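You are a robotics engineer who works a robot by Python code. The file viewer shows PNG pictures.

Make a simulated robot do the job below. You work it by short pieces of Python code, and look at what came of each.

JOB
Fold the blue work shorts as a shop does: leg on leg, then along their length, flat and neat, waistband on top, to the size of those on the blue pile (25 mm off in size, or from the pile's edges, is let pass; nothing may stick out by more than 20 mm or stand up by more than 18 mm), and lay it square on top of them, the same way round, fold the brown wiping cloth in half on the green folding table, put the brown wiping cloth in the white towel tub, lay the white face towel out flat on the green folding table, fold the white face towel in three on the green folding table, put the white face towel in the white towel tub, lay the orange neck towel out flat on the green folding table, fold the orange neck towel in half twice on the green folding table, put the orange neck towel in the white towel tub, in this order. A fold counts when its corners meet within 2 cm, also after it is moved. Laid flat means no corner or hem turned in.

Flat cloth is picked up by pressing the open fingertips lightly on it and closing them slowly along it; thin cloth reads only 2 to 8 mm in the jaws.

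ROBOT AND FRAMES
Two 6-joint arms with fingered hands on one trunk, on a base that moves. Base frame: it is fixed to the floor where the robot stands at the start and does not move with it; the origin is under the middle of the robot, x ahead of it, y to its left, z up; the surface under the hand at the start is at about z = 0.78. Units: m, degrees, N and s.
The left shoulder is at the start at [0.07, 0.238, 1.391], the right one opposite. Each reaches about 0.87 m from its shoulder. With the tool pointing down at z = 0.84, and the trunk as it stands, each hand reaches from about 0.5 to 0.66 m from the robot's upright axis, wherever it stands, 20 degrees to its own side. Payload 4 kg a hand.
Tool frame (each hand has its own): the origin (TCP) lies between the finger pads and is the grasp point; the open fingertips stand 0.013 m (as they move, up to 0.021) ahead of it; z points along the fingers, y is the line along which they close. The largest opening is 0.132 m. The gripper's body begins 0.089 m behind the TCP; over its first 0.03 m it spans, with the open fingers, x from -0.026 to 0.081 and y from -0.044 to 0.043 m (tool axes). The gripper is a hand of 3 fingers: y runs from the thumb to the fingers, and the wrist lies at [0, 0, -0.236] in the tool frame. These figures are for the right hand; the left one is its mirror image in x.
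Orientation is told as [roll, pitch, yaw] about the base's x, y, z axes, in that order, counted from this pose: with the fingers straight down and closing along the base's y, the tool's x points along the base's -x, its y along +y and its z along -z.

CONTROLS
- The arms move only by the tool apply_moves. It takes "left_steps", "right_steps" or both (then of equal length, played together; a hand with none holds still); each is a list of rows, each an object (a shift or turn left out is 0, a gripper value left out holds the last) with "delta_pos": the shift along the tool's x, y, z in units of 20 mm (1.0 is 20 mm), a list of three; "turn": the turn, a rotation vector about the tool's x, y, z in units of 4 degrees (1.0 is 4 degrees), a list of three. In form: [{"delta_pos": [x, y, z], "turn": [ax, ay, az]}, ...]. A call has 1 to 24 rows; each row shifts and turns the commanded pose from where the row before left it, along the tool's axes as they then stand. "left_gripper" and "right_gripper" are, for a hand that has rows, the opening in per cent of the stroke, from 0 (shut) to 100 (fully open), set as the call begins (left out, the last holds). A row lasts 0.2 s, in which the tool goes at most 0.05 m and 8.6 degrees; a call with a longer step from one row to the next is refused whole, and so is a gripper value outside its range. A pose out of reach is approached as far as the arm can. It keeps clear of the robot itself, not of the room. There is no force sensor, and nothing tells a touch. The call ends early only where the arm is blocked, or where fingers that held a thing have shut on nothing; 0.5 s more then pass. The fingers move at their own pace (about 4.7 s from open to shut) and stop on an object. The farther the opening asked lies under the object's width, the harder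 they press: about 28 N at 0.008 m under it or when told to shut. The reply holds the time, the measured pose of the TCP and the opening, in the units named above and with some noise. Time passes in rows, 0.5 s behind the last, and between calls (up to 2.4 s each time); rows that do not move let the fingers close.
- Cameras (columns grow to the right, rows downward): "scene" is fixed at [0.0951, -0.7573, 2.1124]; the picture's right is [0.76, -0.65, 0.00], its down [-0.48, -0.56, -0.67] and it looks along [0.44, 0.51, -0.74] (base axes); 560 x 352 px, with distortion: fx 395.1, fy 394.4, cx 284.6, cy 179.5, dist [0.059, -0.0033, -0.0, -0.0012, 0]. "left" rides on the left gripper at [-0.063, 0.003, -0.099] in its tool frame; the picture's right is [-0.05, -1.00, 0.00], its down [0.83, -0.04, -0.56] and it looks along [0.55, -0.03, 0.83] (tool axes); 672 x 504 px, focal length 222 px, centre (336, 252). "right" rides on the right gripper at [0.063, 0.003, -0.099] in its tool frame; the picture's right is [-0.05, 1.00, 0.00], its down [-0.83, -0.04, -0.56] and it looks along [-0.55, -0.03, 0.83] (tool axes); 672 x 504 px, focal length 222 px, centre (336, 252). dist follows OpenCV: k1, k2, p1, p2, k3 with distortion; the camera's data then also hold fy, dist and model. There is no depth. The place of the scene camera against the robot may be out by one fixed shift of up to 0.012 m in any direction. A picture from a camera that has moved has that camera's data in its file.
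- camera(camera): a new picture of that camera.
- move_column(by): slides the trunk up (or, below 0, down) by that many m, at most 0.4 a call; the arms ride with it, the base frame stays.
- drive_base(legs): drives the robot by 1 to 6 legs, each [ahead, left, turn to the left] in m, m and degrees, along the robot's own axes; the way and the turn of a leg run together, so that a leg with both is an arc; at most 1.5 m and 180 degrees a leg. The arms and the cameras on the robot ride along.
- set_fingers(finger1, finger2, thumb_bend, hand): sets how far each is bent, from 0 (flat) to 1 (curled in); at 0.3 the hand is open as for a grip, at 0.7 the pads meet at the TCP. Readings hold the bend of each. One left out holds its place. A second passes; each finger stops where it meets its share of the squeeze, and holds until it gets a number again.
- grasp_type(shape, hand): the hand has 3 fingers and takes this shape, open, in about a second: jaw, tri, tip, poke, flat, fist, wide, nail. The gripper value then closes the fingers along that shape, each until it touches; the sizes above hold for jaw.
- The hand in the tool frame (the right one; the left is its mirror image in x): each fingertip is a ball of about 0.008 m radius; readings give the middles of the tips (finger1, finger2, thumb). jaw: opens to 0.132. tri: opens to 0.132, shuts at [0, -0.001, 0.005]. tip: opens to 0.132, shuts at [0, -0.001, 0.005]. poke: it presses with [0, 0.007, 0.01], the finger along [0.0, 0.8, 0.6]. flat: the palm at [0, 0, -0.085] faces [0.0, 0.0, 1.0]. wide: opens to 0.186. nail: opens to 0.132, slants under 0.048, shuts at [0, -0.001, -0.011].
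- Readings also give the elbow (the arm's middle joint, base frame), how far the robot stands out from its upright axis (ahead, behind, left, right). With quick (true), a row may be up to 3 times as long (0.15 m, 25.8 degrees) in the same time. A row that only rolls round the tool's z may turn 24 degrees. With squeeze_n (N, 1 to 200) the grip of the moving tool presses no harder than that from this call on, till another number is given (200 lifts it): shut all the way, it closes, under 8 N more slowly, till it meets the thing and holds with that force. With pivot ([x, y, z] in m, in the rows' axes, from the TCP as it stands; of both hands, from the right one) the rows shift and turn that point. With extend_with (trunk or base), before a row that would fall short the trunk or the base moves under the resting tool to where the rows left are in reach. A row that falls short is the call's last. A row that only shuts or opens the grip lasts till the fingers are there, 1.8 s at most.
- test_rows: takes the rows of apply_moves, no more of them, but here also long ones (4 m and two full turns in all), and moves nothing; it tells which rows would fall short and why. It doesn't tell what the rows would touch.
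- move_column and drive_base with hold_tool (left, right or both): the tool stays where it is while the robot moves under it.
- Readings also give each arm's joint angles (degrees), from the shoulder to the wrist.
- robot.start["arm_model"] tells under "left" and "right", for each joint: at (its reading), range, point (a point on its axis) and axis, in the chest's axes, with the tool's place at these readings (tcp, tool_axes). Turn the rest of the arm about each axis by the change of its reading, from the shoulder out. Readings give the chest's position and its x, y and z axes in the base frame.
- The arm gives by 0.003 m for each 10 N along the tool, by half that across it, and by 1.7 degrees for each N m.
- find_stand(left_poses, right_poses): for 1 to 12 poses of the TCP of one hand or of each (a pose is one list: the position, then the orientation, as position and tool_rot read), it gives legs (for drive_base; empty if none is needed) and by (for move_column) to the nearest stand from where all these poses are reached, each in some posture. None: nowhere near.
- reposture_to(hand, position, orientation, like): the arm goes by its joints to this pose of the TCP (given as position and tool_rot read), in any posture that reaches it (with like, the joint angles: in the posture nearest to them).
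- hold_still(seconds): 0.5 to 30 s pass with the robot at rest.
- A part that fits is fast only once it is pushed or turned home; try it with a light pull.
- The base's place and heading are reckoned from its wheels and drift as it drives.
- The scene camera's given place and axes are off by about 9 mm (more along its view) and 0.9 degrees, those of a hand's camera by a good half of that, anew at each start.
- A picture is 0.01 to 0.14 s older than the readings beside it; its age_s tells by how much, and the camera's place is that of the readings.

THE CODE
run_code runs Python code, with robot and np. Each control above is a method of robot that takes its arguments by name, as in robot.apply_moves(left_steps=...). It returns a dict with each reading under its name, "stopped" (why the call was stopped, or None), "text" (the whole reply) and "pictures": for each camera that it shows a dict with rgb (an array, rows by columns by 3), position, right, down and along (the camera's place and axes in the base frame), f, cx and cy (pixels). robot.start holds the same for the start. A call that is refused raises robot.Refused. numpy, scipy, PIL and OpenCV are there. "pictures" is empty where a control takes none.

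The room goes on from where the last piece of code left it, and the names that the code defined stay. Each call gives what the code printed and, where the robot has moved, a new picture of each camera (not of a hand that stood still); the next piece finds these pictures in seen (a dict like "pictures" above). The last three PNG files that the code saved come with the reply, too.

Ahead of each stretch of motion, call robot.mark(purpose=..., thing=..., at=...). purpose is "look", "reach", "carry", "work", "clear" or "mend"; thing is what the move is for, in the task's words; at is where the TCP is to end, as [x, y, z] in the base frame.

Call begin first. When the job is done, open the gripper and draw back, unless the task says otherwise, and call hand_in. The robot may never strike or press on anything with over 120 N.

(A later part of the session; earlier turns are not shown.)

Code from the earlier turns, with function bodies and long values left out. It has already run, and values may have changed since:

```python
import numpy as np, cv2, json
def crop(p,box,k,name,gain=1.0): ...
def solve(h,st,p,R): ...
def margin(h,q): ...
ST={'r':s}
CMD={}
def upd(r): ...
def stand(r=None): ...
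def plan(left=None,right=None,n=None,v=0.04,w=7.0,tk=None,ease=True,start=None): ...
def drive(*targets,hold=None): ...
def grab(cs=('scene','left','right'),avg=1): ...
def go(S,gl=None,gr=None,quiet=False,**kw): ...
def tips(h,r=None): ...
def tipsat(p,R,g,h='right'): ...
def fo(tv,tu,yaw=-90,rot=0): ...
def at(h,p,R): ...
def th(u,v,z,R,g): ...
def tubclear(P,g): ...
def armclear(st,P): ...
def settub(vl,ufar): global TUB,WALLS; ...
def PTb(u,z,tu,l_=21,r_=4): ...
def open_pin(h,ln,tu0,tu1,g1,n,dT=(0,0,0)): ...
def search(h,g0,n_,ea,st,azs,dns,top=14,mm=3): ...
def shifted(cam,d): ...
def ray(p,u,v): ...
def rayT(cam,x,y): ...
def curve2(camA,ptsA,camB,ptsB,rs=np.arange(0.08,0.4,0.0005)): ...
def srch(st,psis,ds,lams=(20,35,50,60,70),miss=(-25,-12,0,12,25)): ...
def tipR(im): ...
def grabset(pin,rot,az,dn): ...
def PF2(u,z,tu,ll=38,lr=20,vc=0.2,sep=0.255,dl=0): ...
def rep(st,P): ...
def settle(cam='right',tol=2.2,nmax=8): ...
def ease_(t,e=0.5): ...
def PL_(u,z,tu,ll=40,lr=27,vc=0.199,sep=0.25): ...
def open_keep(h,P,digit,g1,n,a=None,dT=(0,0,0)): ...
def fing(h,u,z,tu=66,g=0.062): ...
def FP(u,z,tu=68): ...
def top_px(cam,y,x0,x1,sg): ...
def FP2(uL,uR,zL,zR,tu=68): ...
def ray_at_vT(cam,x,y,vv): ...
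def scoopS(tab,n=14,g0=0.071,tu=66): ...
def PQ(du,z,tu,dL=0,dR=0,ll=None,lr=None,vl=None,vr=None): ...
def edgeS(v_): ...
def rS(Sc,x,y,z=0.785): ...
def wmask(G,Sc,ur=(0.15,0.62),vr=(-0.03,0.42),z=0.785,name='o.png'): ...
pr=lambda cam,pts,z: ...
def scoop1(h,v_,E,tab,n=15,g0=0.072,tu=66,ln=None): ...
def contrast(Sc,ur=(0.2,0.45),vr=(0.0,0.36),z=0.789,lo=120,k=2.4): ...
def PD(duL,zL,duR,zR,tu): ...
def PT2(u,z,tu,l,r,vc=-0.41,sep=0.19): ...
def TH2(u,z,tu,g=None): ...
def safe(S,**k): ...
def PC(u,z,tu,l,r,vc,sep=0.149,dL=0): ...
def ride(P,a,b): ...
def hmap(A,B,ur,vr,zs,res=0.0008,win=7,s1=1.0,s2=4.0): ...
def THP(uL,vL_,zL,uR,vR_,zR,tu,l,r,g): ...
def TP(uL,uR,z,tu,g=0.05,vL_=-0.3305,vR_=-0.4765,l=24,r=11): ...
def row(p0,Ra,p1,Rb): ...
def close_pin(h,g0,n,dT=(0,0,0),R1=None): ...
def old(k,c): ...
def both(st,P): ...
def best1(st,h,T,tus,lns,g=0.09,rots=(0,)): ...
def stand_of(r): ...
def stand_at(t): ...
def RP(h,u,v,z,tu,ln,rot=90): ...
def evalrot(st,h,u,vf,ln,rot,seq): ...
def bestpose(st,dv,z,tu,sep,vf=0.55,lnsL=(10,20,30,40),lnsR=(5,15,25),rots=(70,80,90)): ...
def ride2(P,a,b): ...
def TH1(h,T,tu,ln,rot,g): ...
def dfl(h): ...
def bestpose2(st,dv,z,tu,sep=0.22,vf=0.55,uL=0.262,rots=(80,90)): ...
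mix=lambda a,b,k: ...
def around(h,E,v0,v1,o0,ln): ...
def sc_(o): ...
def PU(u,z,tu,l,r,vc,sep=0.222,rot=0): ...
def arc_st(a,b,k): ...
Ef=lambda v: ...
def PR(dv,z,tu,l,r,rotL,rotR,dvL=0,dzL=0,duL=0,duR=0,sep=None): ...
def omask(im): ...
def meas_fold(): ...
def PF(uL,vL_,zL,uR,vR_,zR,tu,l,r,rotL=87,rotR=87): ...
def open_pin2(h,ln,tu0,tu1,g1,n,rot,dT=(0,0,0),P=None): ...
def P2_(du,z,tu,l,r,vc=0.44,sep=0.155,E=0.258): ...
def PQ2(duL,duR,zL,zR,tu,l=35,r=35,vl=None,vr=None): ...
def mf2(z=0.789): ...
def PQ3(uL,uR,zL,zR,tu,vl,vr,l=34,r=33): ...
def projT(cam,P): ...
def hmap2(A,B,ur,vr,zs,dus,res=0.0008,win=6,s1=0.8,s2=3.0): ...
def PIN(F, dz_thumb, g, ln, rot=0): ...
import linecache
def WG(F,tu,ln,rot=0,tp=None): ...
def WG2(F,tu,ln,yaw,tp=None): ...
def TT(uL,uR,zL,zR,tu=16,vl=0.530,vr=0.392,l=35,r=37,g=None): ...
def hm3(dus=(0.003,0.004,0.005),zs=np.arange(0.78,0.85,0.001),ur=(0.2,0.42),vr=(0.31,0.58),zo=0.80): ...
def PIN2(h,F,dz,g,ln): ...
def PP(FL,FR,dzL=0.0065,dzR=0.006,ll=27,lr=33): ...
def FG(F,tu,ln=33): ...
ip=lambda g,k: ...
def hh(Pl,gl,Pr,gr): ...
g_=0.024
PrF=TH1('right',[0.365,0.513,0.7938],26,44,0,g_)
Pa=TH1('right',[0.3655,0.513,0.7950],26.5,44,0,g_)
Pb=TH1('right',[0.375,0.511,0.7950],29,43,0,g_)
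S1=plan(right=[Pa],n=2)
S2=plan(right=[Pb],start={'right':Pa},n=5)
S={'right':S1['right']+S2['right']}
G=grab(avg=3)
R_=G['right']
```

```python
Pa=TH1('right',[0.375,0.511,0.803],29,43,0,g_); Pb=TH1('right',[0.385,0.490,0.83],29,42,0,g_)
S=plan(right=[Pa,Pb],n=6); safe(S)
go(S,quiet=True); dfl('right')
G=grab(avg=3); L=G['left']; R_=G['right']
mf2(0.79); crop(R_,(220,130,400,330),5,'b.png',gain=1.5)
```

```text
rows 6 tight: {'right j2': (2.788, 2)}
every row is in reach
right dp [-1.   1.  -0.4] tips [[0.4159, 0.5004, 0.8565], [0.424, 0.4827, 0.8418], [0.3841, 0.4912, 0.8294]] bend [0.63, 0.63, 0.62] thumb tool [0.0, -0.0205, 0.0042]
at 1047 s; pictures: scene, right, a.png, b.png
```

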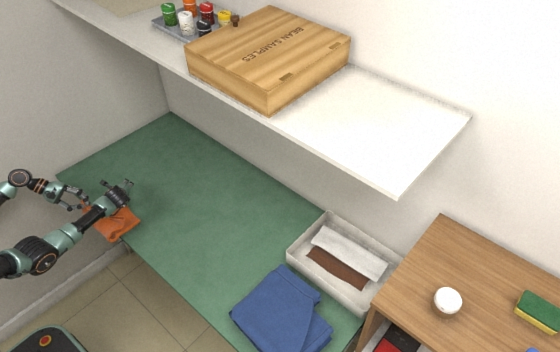

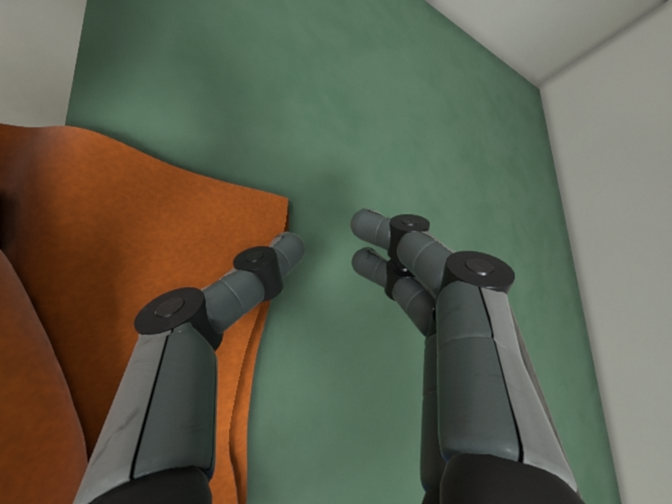

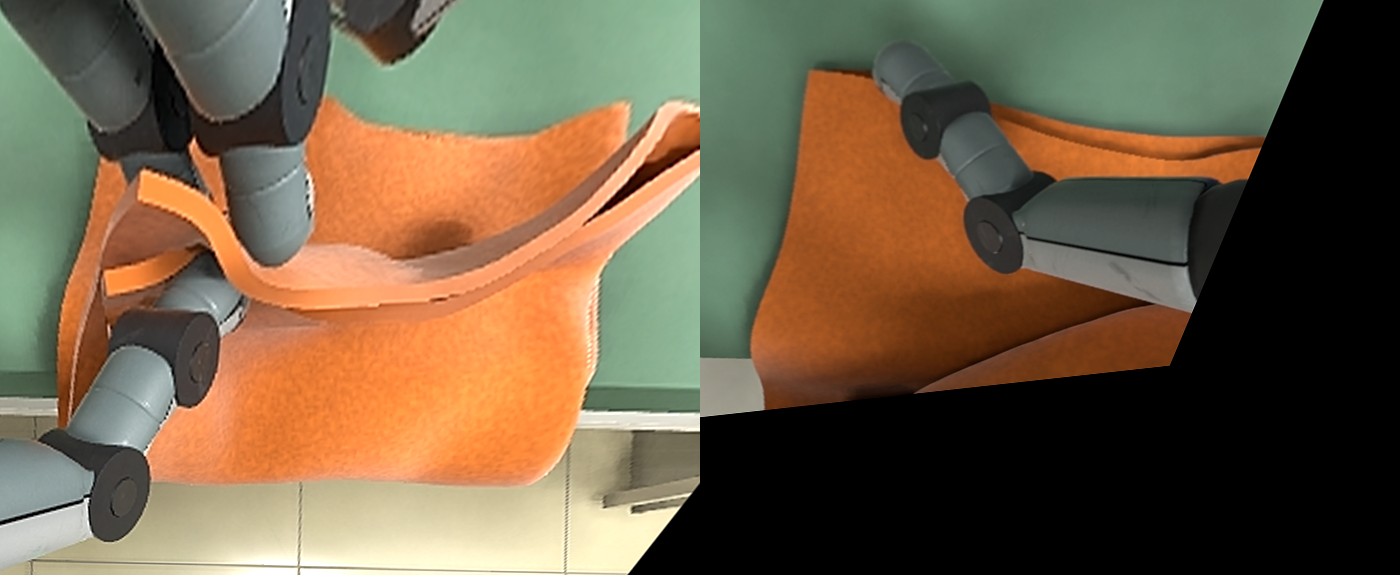

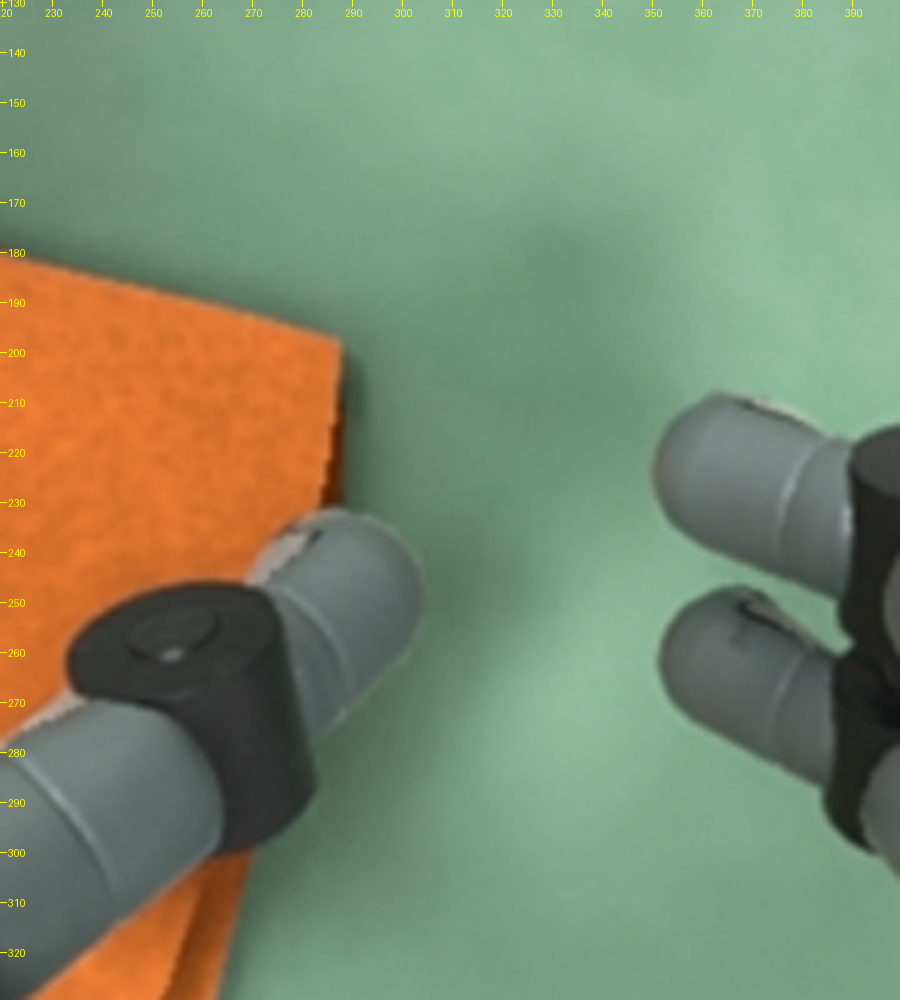

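```python
print('B',pr(R_,[(288,198),(284,230),(259,300),(234,390),(229,440),(237,490)],0.792),'A',pr(R_,[(288,215),(288,230),(270,300),(250,390),(245,440),(247,490)],0.786))
res=[]
for ub in (-0.30,-0.28,-0.26,-0.24):
 for vb in (0.42,0.45,0.48,0.50):
  for hd in (-3,1.6,6,10):
   for tz in (1.249,1.2):
    st=np.array([ub,vb,hd,tz]); best=None
    for lr in (35,45):
        Pr=PIN2('right',(0.373,0.513,0.7925),0.003,0.022,lr)[0]; q=solve('right',st,*Pr)
        if q is None: continue
        m=(margin('right',q)*[1,1,0.6,1,1,1]).min()
        if best is None or m>best[0]: best=(m,lr,Pr)
    if best is None or best[0]<0: continue
    for ll,tl in ((42,30),(52,30),(52,18)):
        Pl=at('left',[0.262,0.515,0.868],fo(-ll,tl)); o=both(st,{'left':Pl,'right':best[2]})
        if o: res.append((o[0],st.tolist(),best[1],round(best[0],1),ll,tl,o[1:]))
res.sort(key=lambda x:-x[0]); print(*res[:12],sep='\n')
```

```text
B [[0.392, 0.535], [0.389, 0.511], [0.372, 0.465], [0.358, 0.415], [0.356, 0.39], [0.361, 0.364]] A [[0.393, 0.525], [0.393, 0.513], [0.38, 0.464], [0.368, 0.41], [0.365, 0.384], [0.366, 0.357]]
(6.8, [-0.3, 0.42, 6.0, 1.249], 45, np.float64(6.8), 52, 30, ('arms', 0.06))
(6.8, [-0.3, 0.42, 6.0, 1.249], 45, np.float64(6.8), 52, 18, ('arms', 0.055))
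(6.4, [-0.3, 0.45, 1.6, 1.249], 45, np.float64(6.4), 52, 30, ('arms', 0.06))
(6.4, [-0.3, 0.45, 1.6, 1.249], 45, np.float64(6.4), 52, 18, ('arms', 0.055))
(6.3, [-0.3, 0.42, 10.0, 1.2], 45, np.float64(8.3), 52, 18, ('arms', 0.055))
(6.3, [-0.3, 0.48, 1.6, 1.2], 45, np.float64(7.1), 52, 18, ('lleftwall', 0.051))
(6.2, [-0.3, 0.42, 10.0, 1.249], 45, np.float64(9.1), 52, 18, ('arms', 0.055))
(6.0, [-0.3, 0.45, 6.0, 1.2], 45, np.float64(7.7), 52, 18, ('arms', 0.055))
(6.0, [-0.3, 0.48, 1.6, 1.249], 45, np.float64(8.7), 52, 18, ('lleftwall', 0.051))
(6.0, [-0.3, 0.5, -3.0, 1.2], 45, np.float64(6.0), 52, 30, ('lleftwall', 0.037))
(6.0, [-0.3, 0.5, -3.0, 1.2], 45, np.float64(6.0), 52, 18, ('lleftwall', 0.037))
(5.8, [-0.3, 0.45, 6.0, 1.249], 45, np.float64(8.8), 52, 18, ('arms', 0.055))
at 1047 s; pictures: none, as the robot has not moved
```

```python
for uf in (0.403,0.39,0.38,0.372,0.364):
    for lr in (38,44,50):
        Pr,tu,T=PIN2('right',(uf,0.510,0.7925),0.003,0.022,lr)
        print(uf,lr,tu,both(stand(),{'left':CMD['left'],'right':Pr}),rep(stand(),{'right':Pr}),hh(CMD['left'],0.004,Pr,0.022))
```

```text
0.403 38 7.75 None r:X 0.059
0.403 44 9.0 None r:X 0.063
0.403 50 10.25 None r:X 0.066
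0.39 38 7.75 None r:X 0.049
0.39 44 9.0 None r:X 0.053
0.39 50 10.25 None r:X 0.057
0.38 38 7.75 None r:X 0.042
0.38 44 9.0 None r:X 0.046
0.38 50 10.25 None r:X 0.051
0.372 38 7.75 None r:X 0.037
0.372 44 9.0 None r:X 0.042
0.372 50 10.25 None r:X 0.047
0.364 38 7.75 (3.1, 'arms', 0.053) r:[54, -16, 20, 29, -62, 0] m3 0.033
0.364 44 9.0 (3.8, 'arms', 0.057) r:[52, -14, 20, 38, -61, -7] m4 0.038
0.364 50 10.25 None r:X 0.044
at 1047 s; pictures: none, as the robot has not moved
```

```python
Pl=at('left',[0.258,0.515,0.866],fo(-48,32))
sets=[{'left':Pl,'right':PIN2('right',(0.378,0.508,0.7925),0.003,0.022,44)[0]},
      {'left':Pl,'right':TH1('right',[0.338,0.514,0.795],14,46,0,0.022)},
      {'left':Pl,'right':at('right',[0.372,0.514,0.803],fo(44,14))},
      {'left':at('left',[0.34,0.52,0.812],fo(-40,3)),'right':at('right',[0.338,0.368,0.812],fo(33,3))},
      {'left':at('left',[0.26,0.515,0.866],fo(-44,30)),'right':at('right',[0.27,0.368,0.84],fo(35,25))},
      {'left':th(0.268-0.04,0.52,0.724,fo(-40,66),0.088),'right':th(0.2625-0.04,0.37,0.722,fo(35,66),0.088)}]
res=[]
for ub in (-0.31,-0.30,-0.29,-0.28):
  for vb in (0.40,0.42,0.44,0.46):
    for hd in (1.6,4,6,8):
      st=np.array([ub,vb,hd,1.249]); o=[both(st,P) for P in sets]
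      if all(x is not None for x in o): res.append((min(x[0] for x in o),st[:3].tolist(),[x[0] for x in o],min(x[2] for x in o)))
for r_ in sorted(res,reverse=True)[:10]: print(r_)
```

```text
(5.3, [-0.3, 0.42, 4.0], [5.8, 5.3, 6.8, 9.0, 6.9, 5.4], 0.065)
(5.1, [-0.29, 0.42, 6.0], [6.1, 5.1, 6.1, 10.0, 5.7, 6.4], 0.065)
(5.0, [-0.29, 0.44, 4.0], [6.4, 5.4, 6.4, 13.2, 5.0, 5.4], 0.065)
(5.0, [-0.3, 0.44, 4.0], [7.1, 6.6, 7.1, 9.1, 5.0, 5.4], 0.065)
(4.8, [-0.3, 0.46, 1.6], [5.6, 6.8, 7.1, 13.8, 4.9, 4.8], 0.065)
(4.7, [-0.29, 0.46, 1.6], [6.6, 5.5, 6.6, 12.8, 4.8, 4.7], 0.065)
(4.3, [-0.28, 0.46, 1.6], [5.2, 4.3, 5.2, 11.9, 4.6, 4.6], 0.065)
(4.2, [-0.28, 0.44, 4.0], [5.1, 4.2, 5.1, 12.2, 4.9, 5.4], 0.065)
(4.0, [-0.29, 0.44, 1.6], [5.4, 4.0, 5.3, 13.5, 6.8, 6.2], 0.065)
(3.9, [-0.28, 0.42, 6.0], [4.8, 3.9, 4.8, 12.9, 5.7, 6.5], 0.065)
at 1047 s; pictures: none, as the robot has not moved
```

```python
tg=np.array([-0.295,0.428,4.6,1.249])
print(both(tg,{h:CMD[h] for h in CMD}),[both(tg,P) for P in sets])
Pl=at('left',[0.256,0.513,0.865],fo(-47,33))
Ph=TH1('right',[0.369,0.508,0.806],27,43,0,g_)
S=plan(left=[Pl],right=[Ph],n=6); safe(S); print(both(tg,{'left':Pl,'right':Ph}))
go(S,quiet=True)
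r=drive(tg[:3],hold='both')
G=grab(avg=3); L=G['left']; R_=G['right']
mf2(0.79); crop(R_,(220,130,400,330),5,'b.png',gain=1.5); dfl('right'); dfl('left')
```

```text
(3.0, 'arms', 0.092) [(6.7, 'arms', 0.07), (5.4, 'arms', 0.065), (6.6, 'arms', 0.075), (10.6, 'lleftwall', 0.1), (6.3, 'lleftwall', 0.097), (6.6, 'ltable', 0.081)]
rows 6 tight: {'left j2': (9.58, 0), 'right j2': (2.855, 5)}
every row is in reach
(3.8, 'arms', 0.069)
legs [[0.01, 0.008, 3.0]] took 1.5
left at [0.2526 0.5176 0.8673] off cmd mm [0. 0. 0.] gap 0.0 bend [0.7, 0.7, 0.7] q [12.0, -1.9, 0.0, 94.8, 48.0, -82.1, -14.6]
right at [0.3836 0.5058 0.8183] off cmd mm [0. 0. 0.] gap 0.025 bend [0.63, 0.63, 0.62] q [36.1, -11.7, 0.0, 51.7, 33.7, -61.2, -11.4]
stand [-0.295  0.427  4.2    1.249] clock 1050.9 stopped None
right dp [0. 0. 0.] tips [[0.3995, 0.5179, 0.8322], [0.4071, 0.5003, 0.817], [0.3667, 0.5086, 0.8063]] bend [0.63, 0.63, 0.62] thumb tool [0.0, -0.0205, 0.0042]
left dp [0. 0. 0.] tips [[0.2564, 0.5057, 0.8746], [0.2661, 0.5223, 0.8612], [0.2495, 0.5145, 0.8622]] bend [0.7, 0.7, 0.7] thumb tool [-0.0002, -0.0054, 0.004]
at 1051 s; pictures: scene, right, left, a.png, b.png
```

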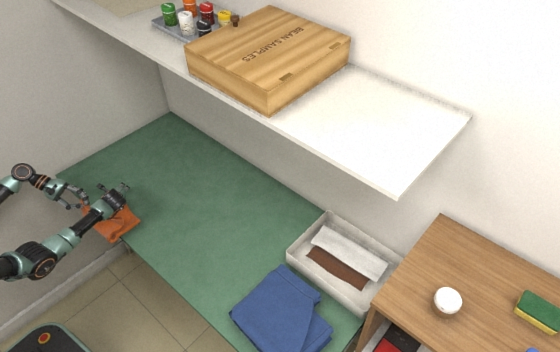

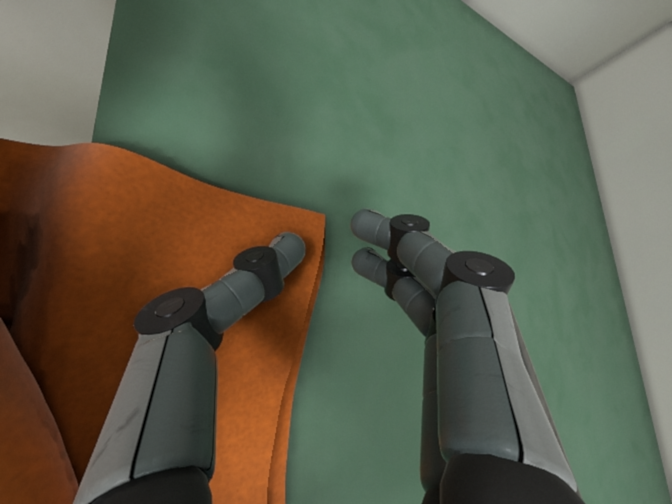

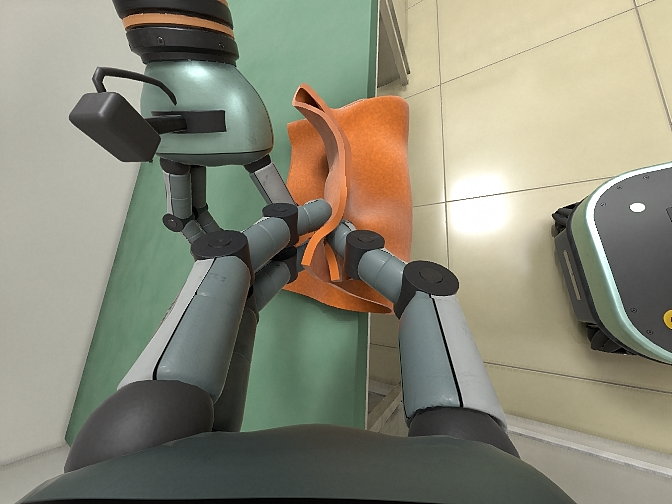

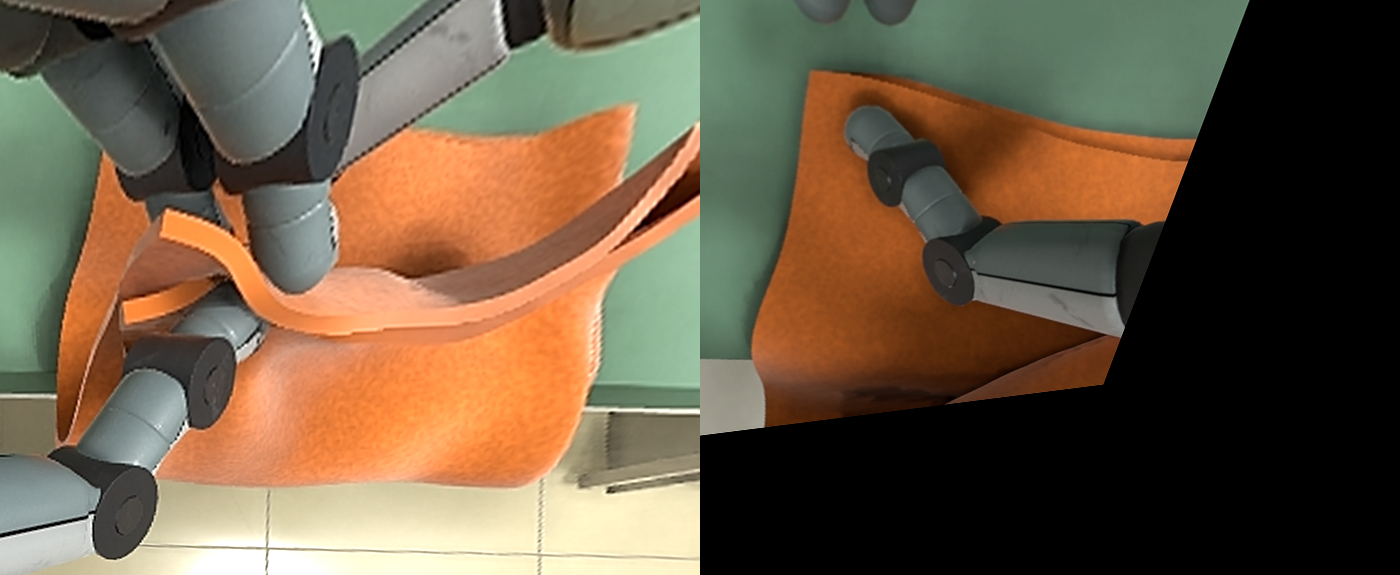

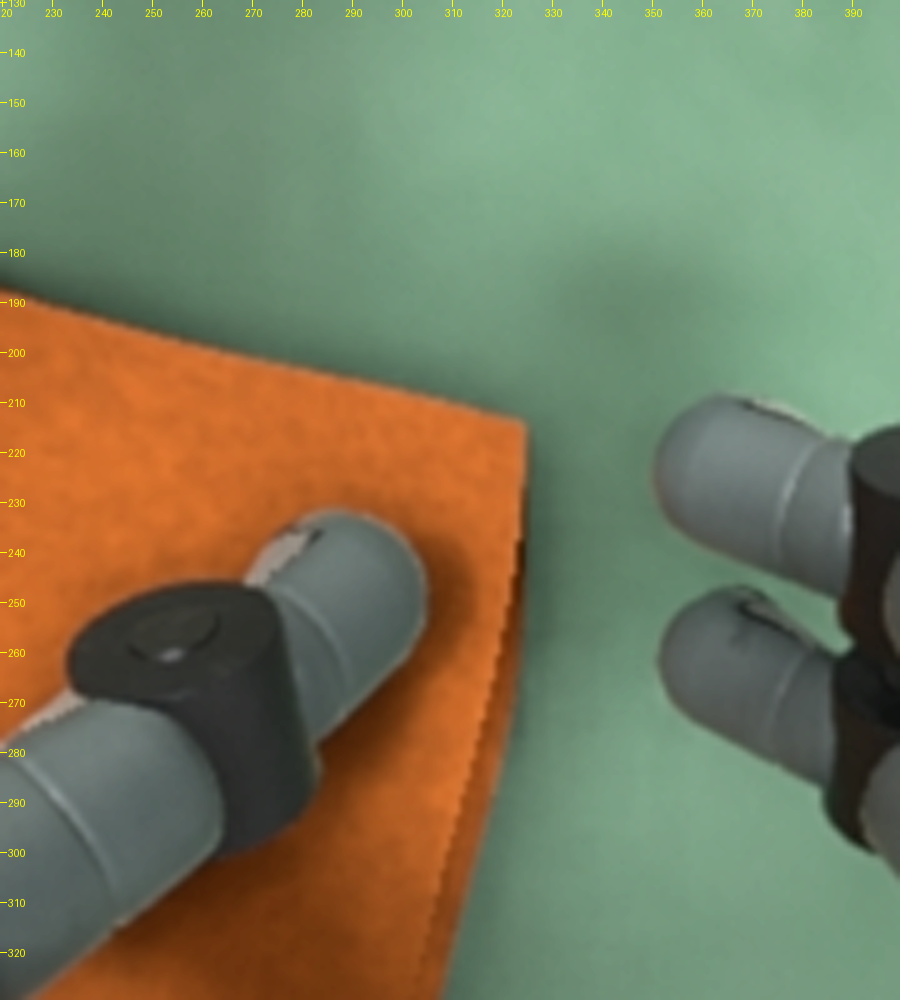

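```python
Pa=TH1('right',[0.364,0.509,0.7937],26,43,0,g_); Pb=TH1('right',[0.3365,0.516,0.7937],17,45,0,g_)
S1=plan(right=[Pa],n=4); S2=plan(right=[Pb],start={'right':Pa},n=8); S={'right':S1['right']+S2['right']}; safe(S)
print(tipsat(*Pb,g_).round(4))
go(S,quiet=True); dfl('right')
G=grab(avg=3); L=G['left']; R_=G['right']
mf2(0.79); crop(R_,(220,150,400,350),5,'b.png',gain=1.5)
```

```text
rows 12 tight: {'right j2': (3.183, 0)}
every row is in reach
[[0.3725 0.5252 0.8128]
 [0.3774 0.5082 0.7966]
 [0.3365 0.516  0.7937]]
right dp [ 0.8 -0.6  2.1] tips [[0.3739, 0.5246, 0.816], [0.3791, 0.5077, 0.7992], [0.3374, 0.5155, 0.7956]] bend [0.63, 0.63, 0.63] thumb tool [0.0, -0.0205, 0.0042]
at 1054 s; pictures: scene, right, a.png, b.png
```

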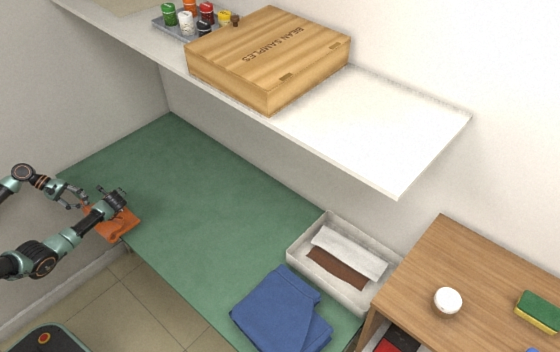

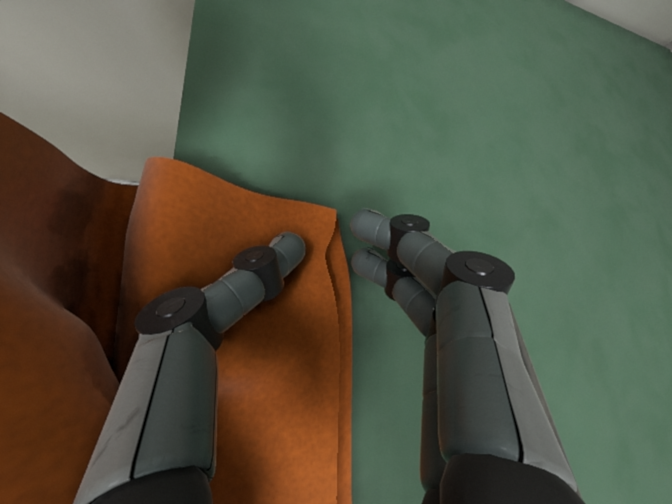

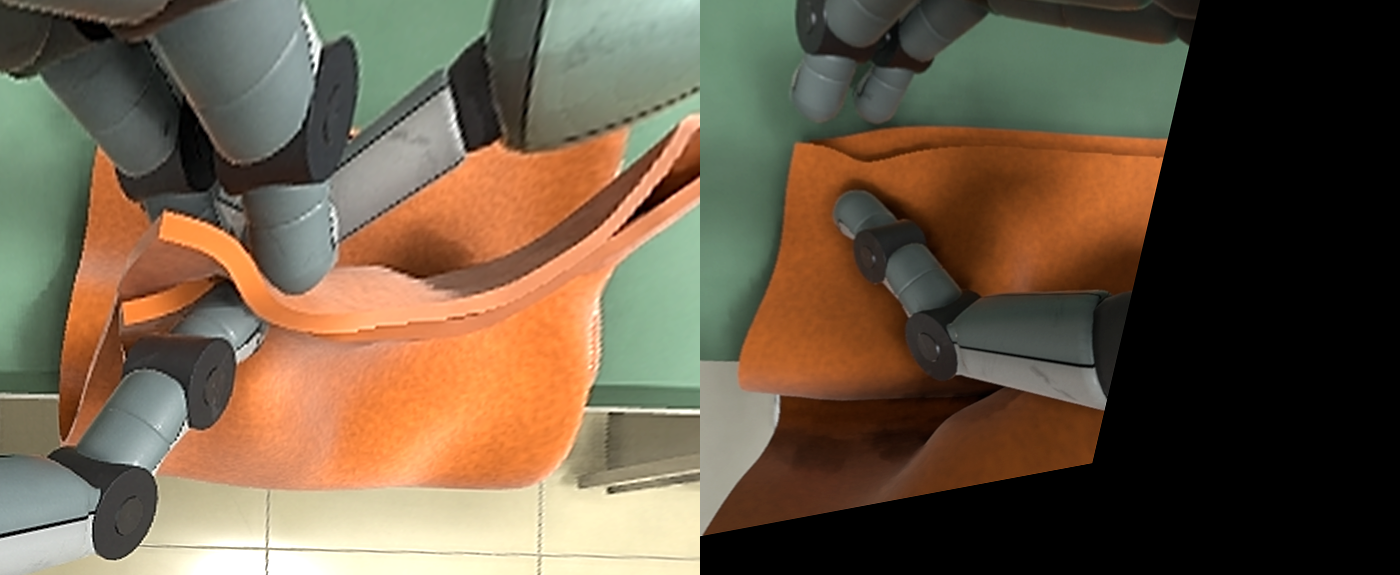

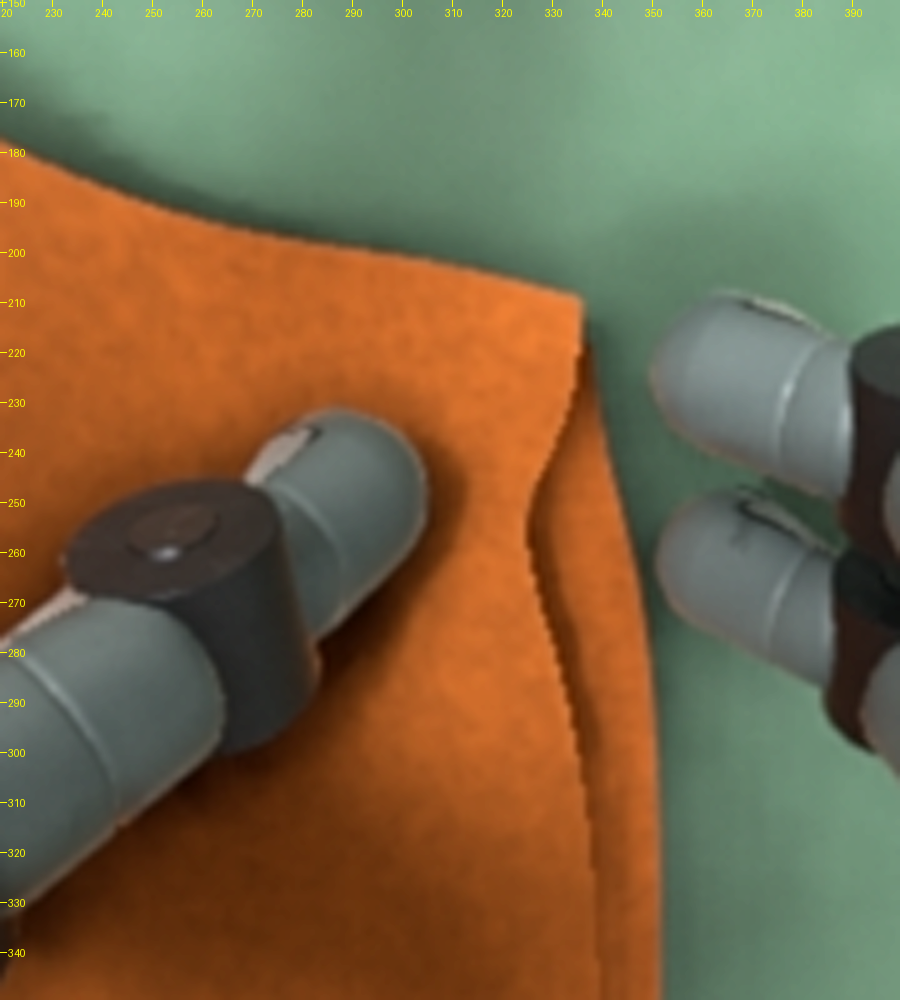

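```python
print('B',pr(R_,[(336,209.5),(338,330)],0.792),[pr(R_,[(325,255)],z) for z in(0.792,0.797,0.802)],'A',pr(R_,[(337,218),(346,255),(352,330)],0.786))
Pa=TH1('right',[0.3365,0.516,0.7942],8.5,45,0,g_); print(tipsat(*Pa,g_).round(4))
S=plan(right=[Pa],n=4); safe(S)
go(S,quiet=True); dfl('right')
r=upd(robot.set_fingers(hand='right',finger1=0.72,finger2=0.72)); dfl('right')
G=grab(avg=3); L=G['left']; R_=G['right']
crop(R_,(240,170,400,330),6,'b.png',gain=1.5)
```

```text
B [[0.363, 0.541], [0.361, 0.473]] [[[0.355, 0.513]], [[0.354, 0.512]], [[0.353, 0.511]]] A [[0.365, 0.538], [0.369, 0.515], [0.371, 0.471]]
[[0.3749 0.5252 0.8078]
 [0.3774 0.5082 0.791 ]
 [0.3365 0.516  0.7942]]
rows 4 tight: {'right j2': (4.108, 0)}
every row is in reach
right dp [ 1.  -0.5  1.9] tips [[0.3768, 0.5245, 0.8106], [0.3793, 0.5076, 0.7931], [0.3361, 0.5167, 0.7952]] bend [0.63, 0.63, 0.63] thumb tool [0.0004, -0.022, 0.0053]
right dp [ 0.4 -0.   1.6] tips [[0.3599, 0.5236, 0.8082], [0.3633, 0.5078, 0.7913], [0.3358, 0.5161, 0.7957]] bend [0.72, 0.71, 0.62] thumb tool [0.0002, -0.0216, 0.004]
at 1056 s; pictures: scene, right, b.png
```

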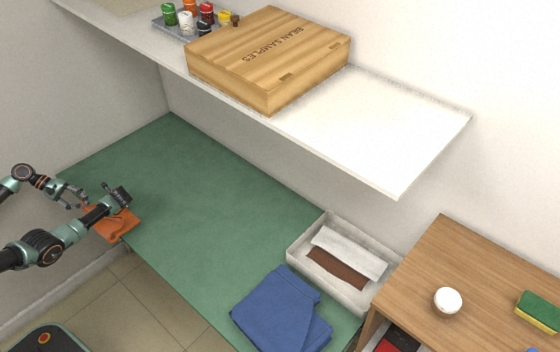

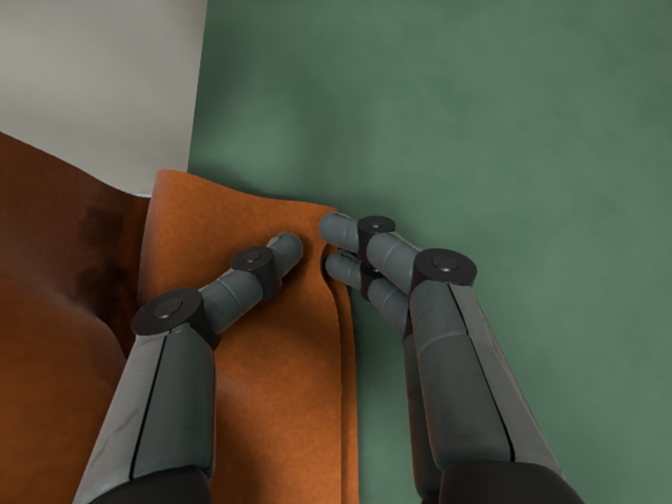

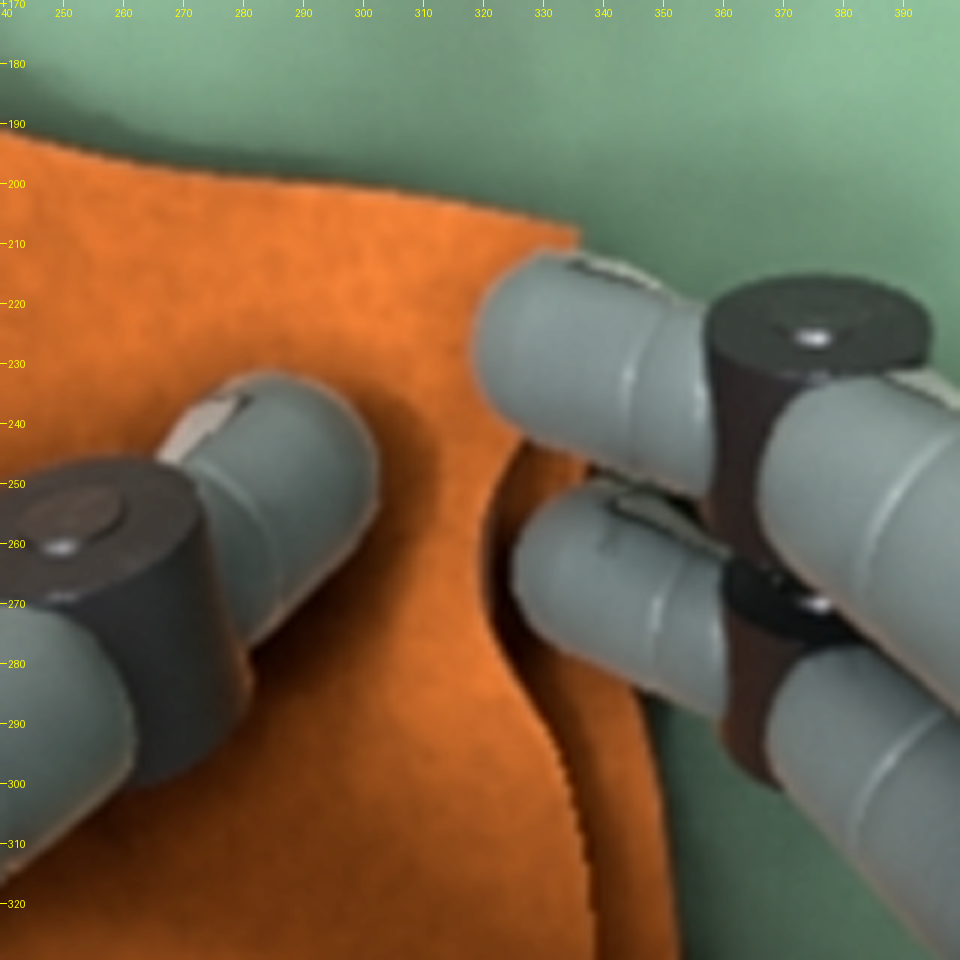

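```python
Pa=TH1('right',[0.3365,0.516,0.7948],17,45,0,g_)
S=plan(right=[Pa],n=4); safe(S)
go(S,quiet=True); dfl('right')
r=upd(robot.set_fingers(hand='right',finger1=0.83,finger2=0.83)); dfl('right'); print(ST['r']['right_fingertips'],r['stopped'])
G=grab(avg=3); L=G['left']; R_=G['right']
crop(R_,(240,170,400,330),6,'b.png',gain=1.5)
```

```text
rows 4 tight: {'right j2': (3.5, 3)}
every row is in reach
right dp [-0.6  0.   1.2] tips [[0.3569, 0.5236, 0.8117], [0.3625, 0.5067, 0.7958], [0.3348, 0.5162, 0.7959]] bend [0.72, 0.72, 0.62] thumb tool [0.0002, -0.0216, 0.004]
right dp [-0.8  0.   1.4] tips [[0.3375, 0.5116, 0.8177], [0.3455, 0.4971, 0.8007], [0.3335, 0.5158, 0.796]] bend [0.83, 0.81, 0.61] thumb tool [0.0001, -0.0227, 0.0036]
[[0.011, -0.0126, -0.0132], [-0.0124, -0.0099, -0.0104], [0.0001, -0.0227, 0.0036]] None
at 1058 s; pictures: scene, right, b.png
```

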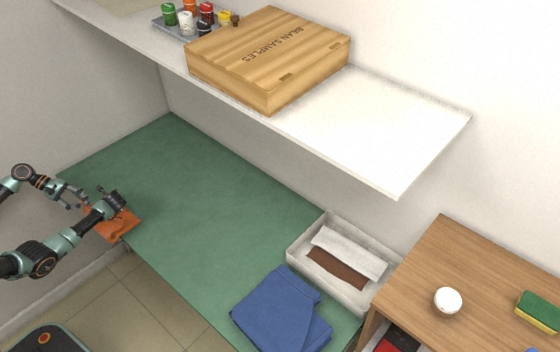

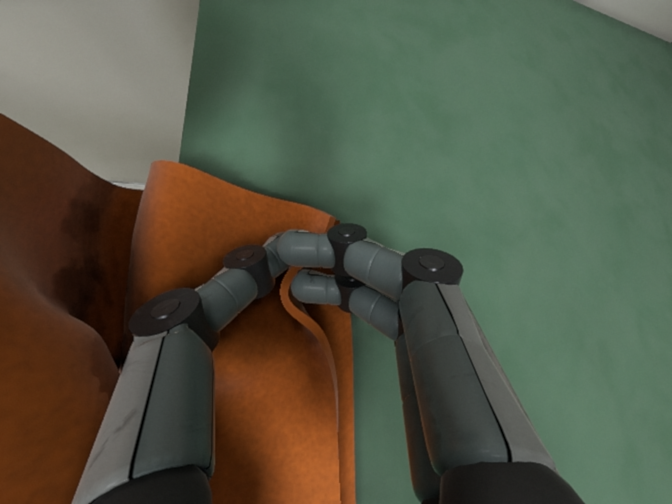

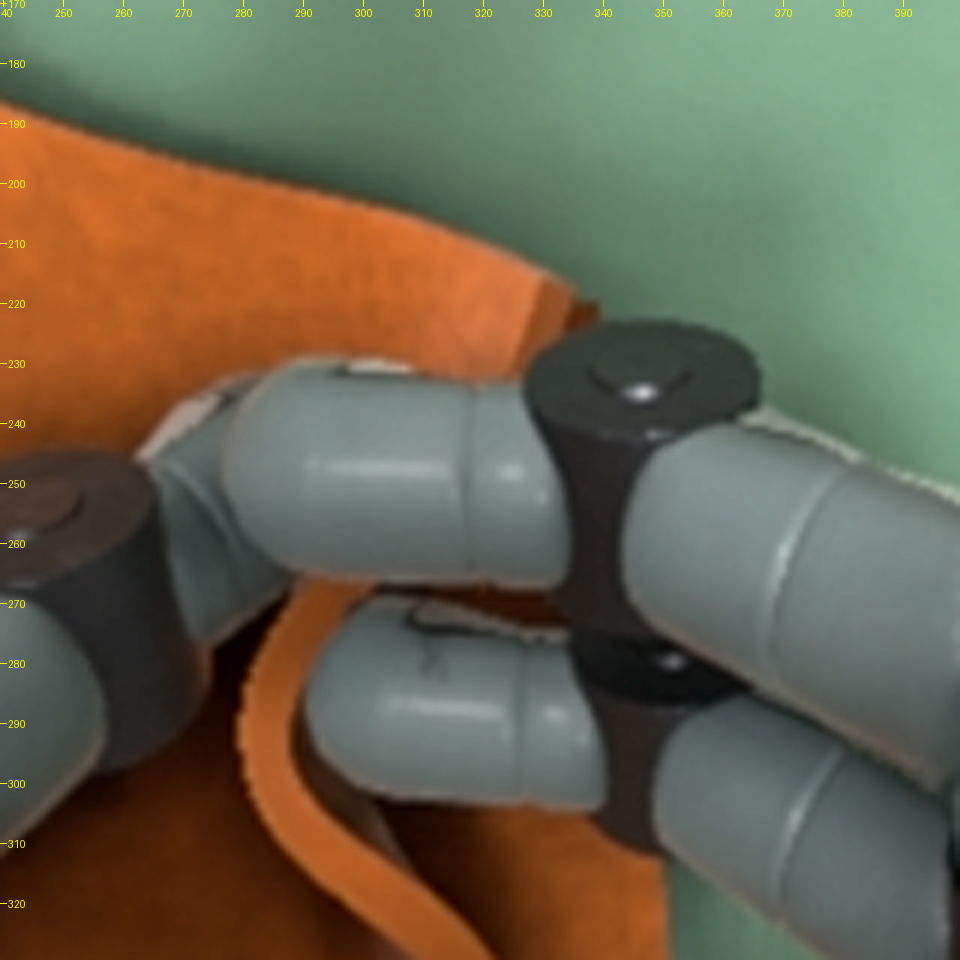

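```python
print('A corner',pr(R_,[(339,220)],0.786))
r=upd(robot.set_fingers(hand='right',thumb_bend=0.65)); dfl('right')
p,R=CMD['right']; T0=tips('right')[2]; print(T0)
R2=fo(45,22); off=np.array(ST['r']['right_fingertips'][2])
mk=lambda T,R:(np.array(T)-R@off,R)
S=plan(right=[mk([T0[0]+0.002,0.516,0.806],R),mk([0.346,0.5145,0.812],fo(45,20)),mk([0.3555,0.513,0.807],R2)],n=9); safe(S)
go(S,quiet=True); dfl('right')
G=grab(avg=3); L=G['left']; R_=G['right']
crop(R_,(200,150,400,380),4.5,'b.png',gain=1.6); mf2(0.788)
```

```text
A corner [[0.364, 0.537]]
right dp [-0.3  0.1  0.5] tips [[0.3379, 0.5117, 0.8167], [0.3442, 0.4957, 0.8014], [0.3401, 0.5149, 0.7978]] bend [0.83, 0.82, 0.65] thumb tool [0.0, -0.016, 0.0023]
[0.3401 0.5149 0.7978]
rows 9 tight: {'right j2': (2.765, 4)}
every row is in reach
right dp [-0.1  1.  -0.7] tips [[0.3516, 0.5107, 0.825], [0.3592, 0.4947, 0.8102], [0.3551, 0.5125, 0.8067]] bend [0.83, 0.82, 0.65] thumb tool [-0.0008, -0.0161, 0.001]
at 1062 s; pictures: scene, right, b.png, a.png
```

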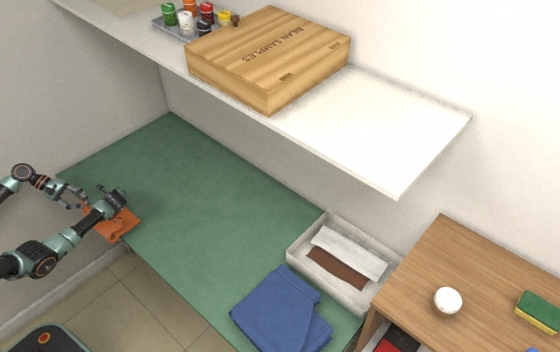

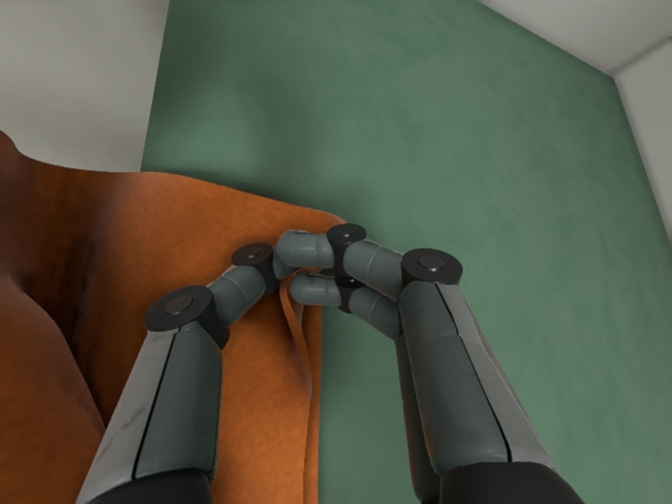

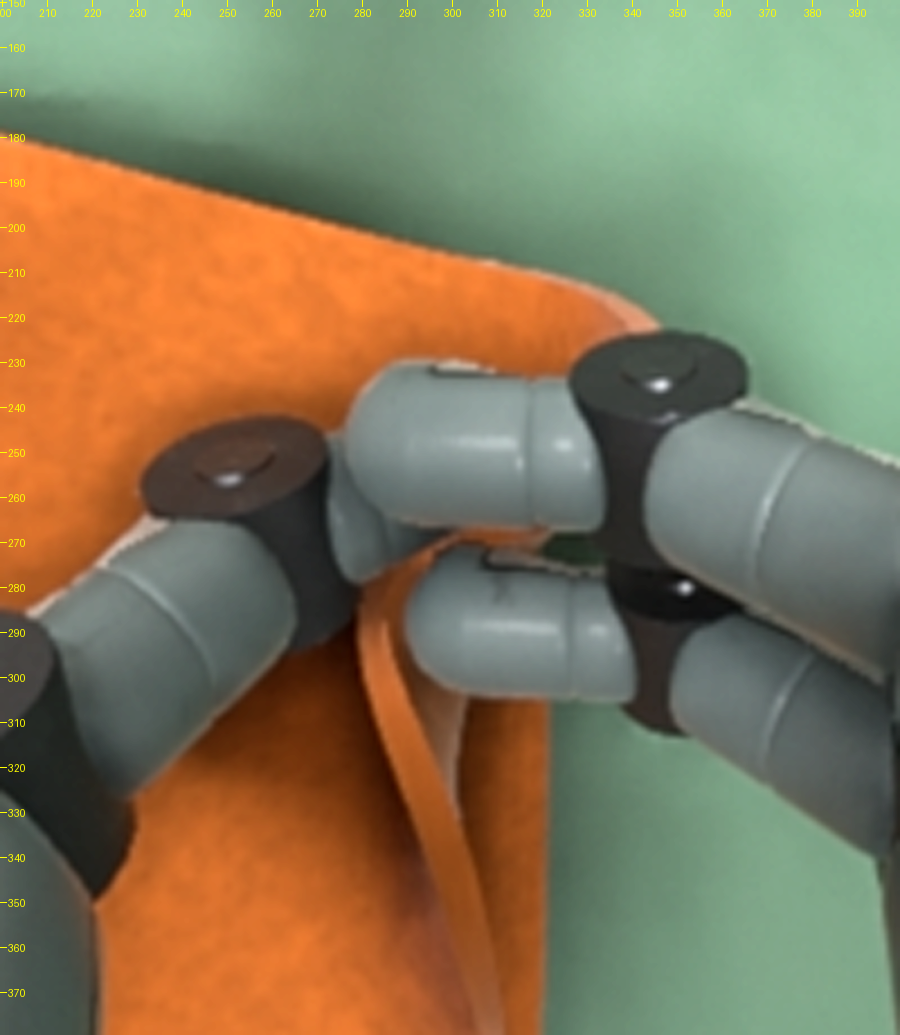

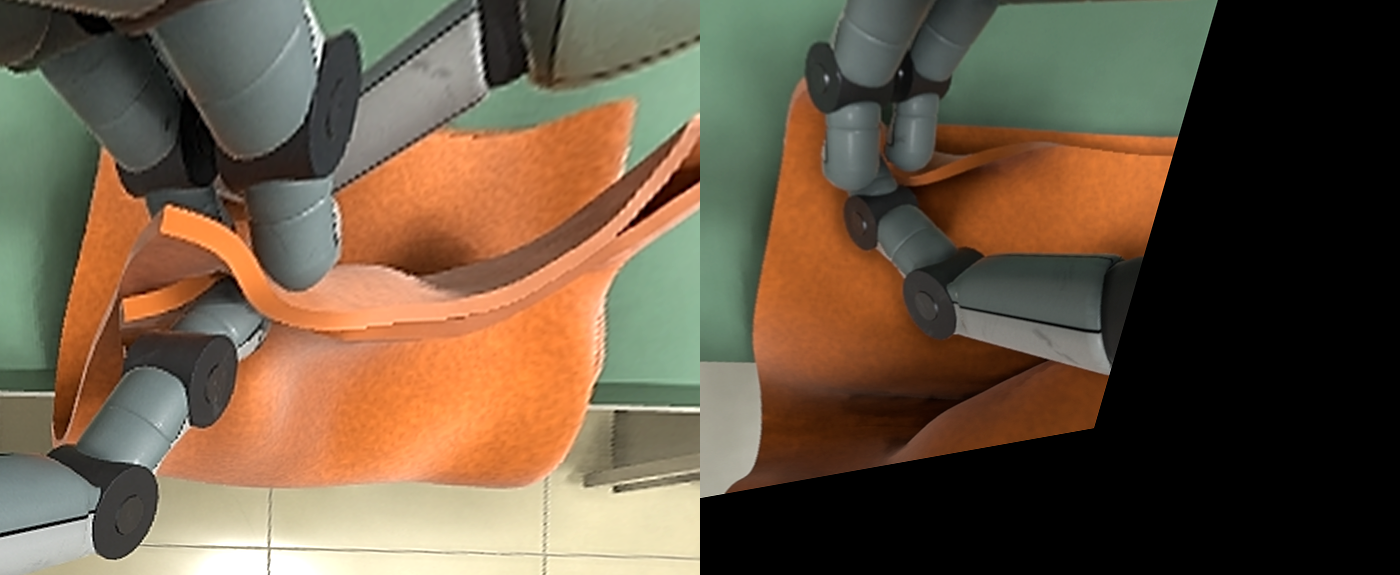

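```python
print('A',pr(R_,[(321,310),(320,375),(318,480)],0.786))
off=np.array(ST['r']['right_fingertips'][2])
S=plan(right=[mk([0.3585,0.513,0.803],fo(45,23)),mk([0.3585,0.513,0.7965],fo(45,24))],n=5); safe(S)
go(S,quiet=True); dfl('right')
r=upd(robot.set_fingers(hand='right',finger1=0.55,finger2=0.55)); dfl('right')
G=grab(avg=3); L=G['left']; R_=G['right']
crop(R_,(200,150,400,380),4.5,'b.png',gain=1.6); mf2(0.79)
```

```text
A [[0.371, 0.483], [0.369, 0.447], [0.366, 0.397]]
rows 5 tight: {'right j2': (3.569, 4)}
every row is in reach
right dp [-0.4  1.1  0.8] tips [[0.3538, 0.5124, 0.8155], [0.362, 0.4964, 0.8011], [0.3581, 0.5141, 0.7973]] bend [0.83, 0.82, 0.65] thumb tool [-0.0008, -0.0161, 0.001]
right dp [0.1 0.8 0.7] tips [[0.3989, 0.527, 0.8213], [0.4068, 0.5097, 0.8067], [0.3605, 0.5158, 0.797]] bend [0.56, 0.56, 0.65] thumb tool [0.0, -0.0145, 0.0031]
at 1064 s; pictures: scene, right, b.png, a.png
```

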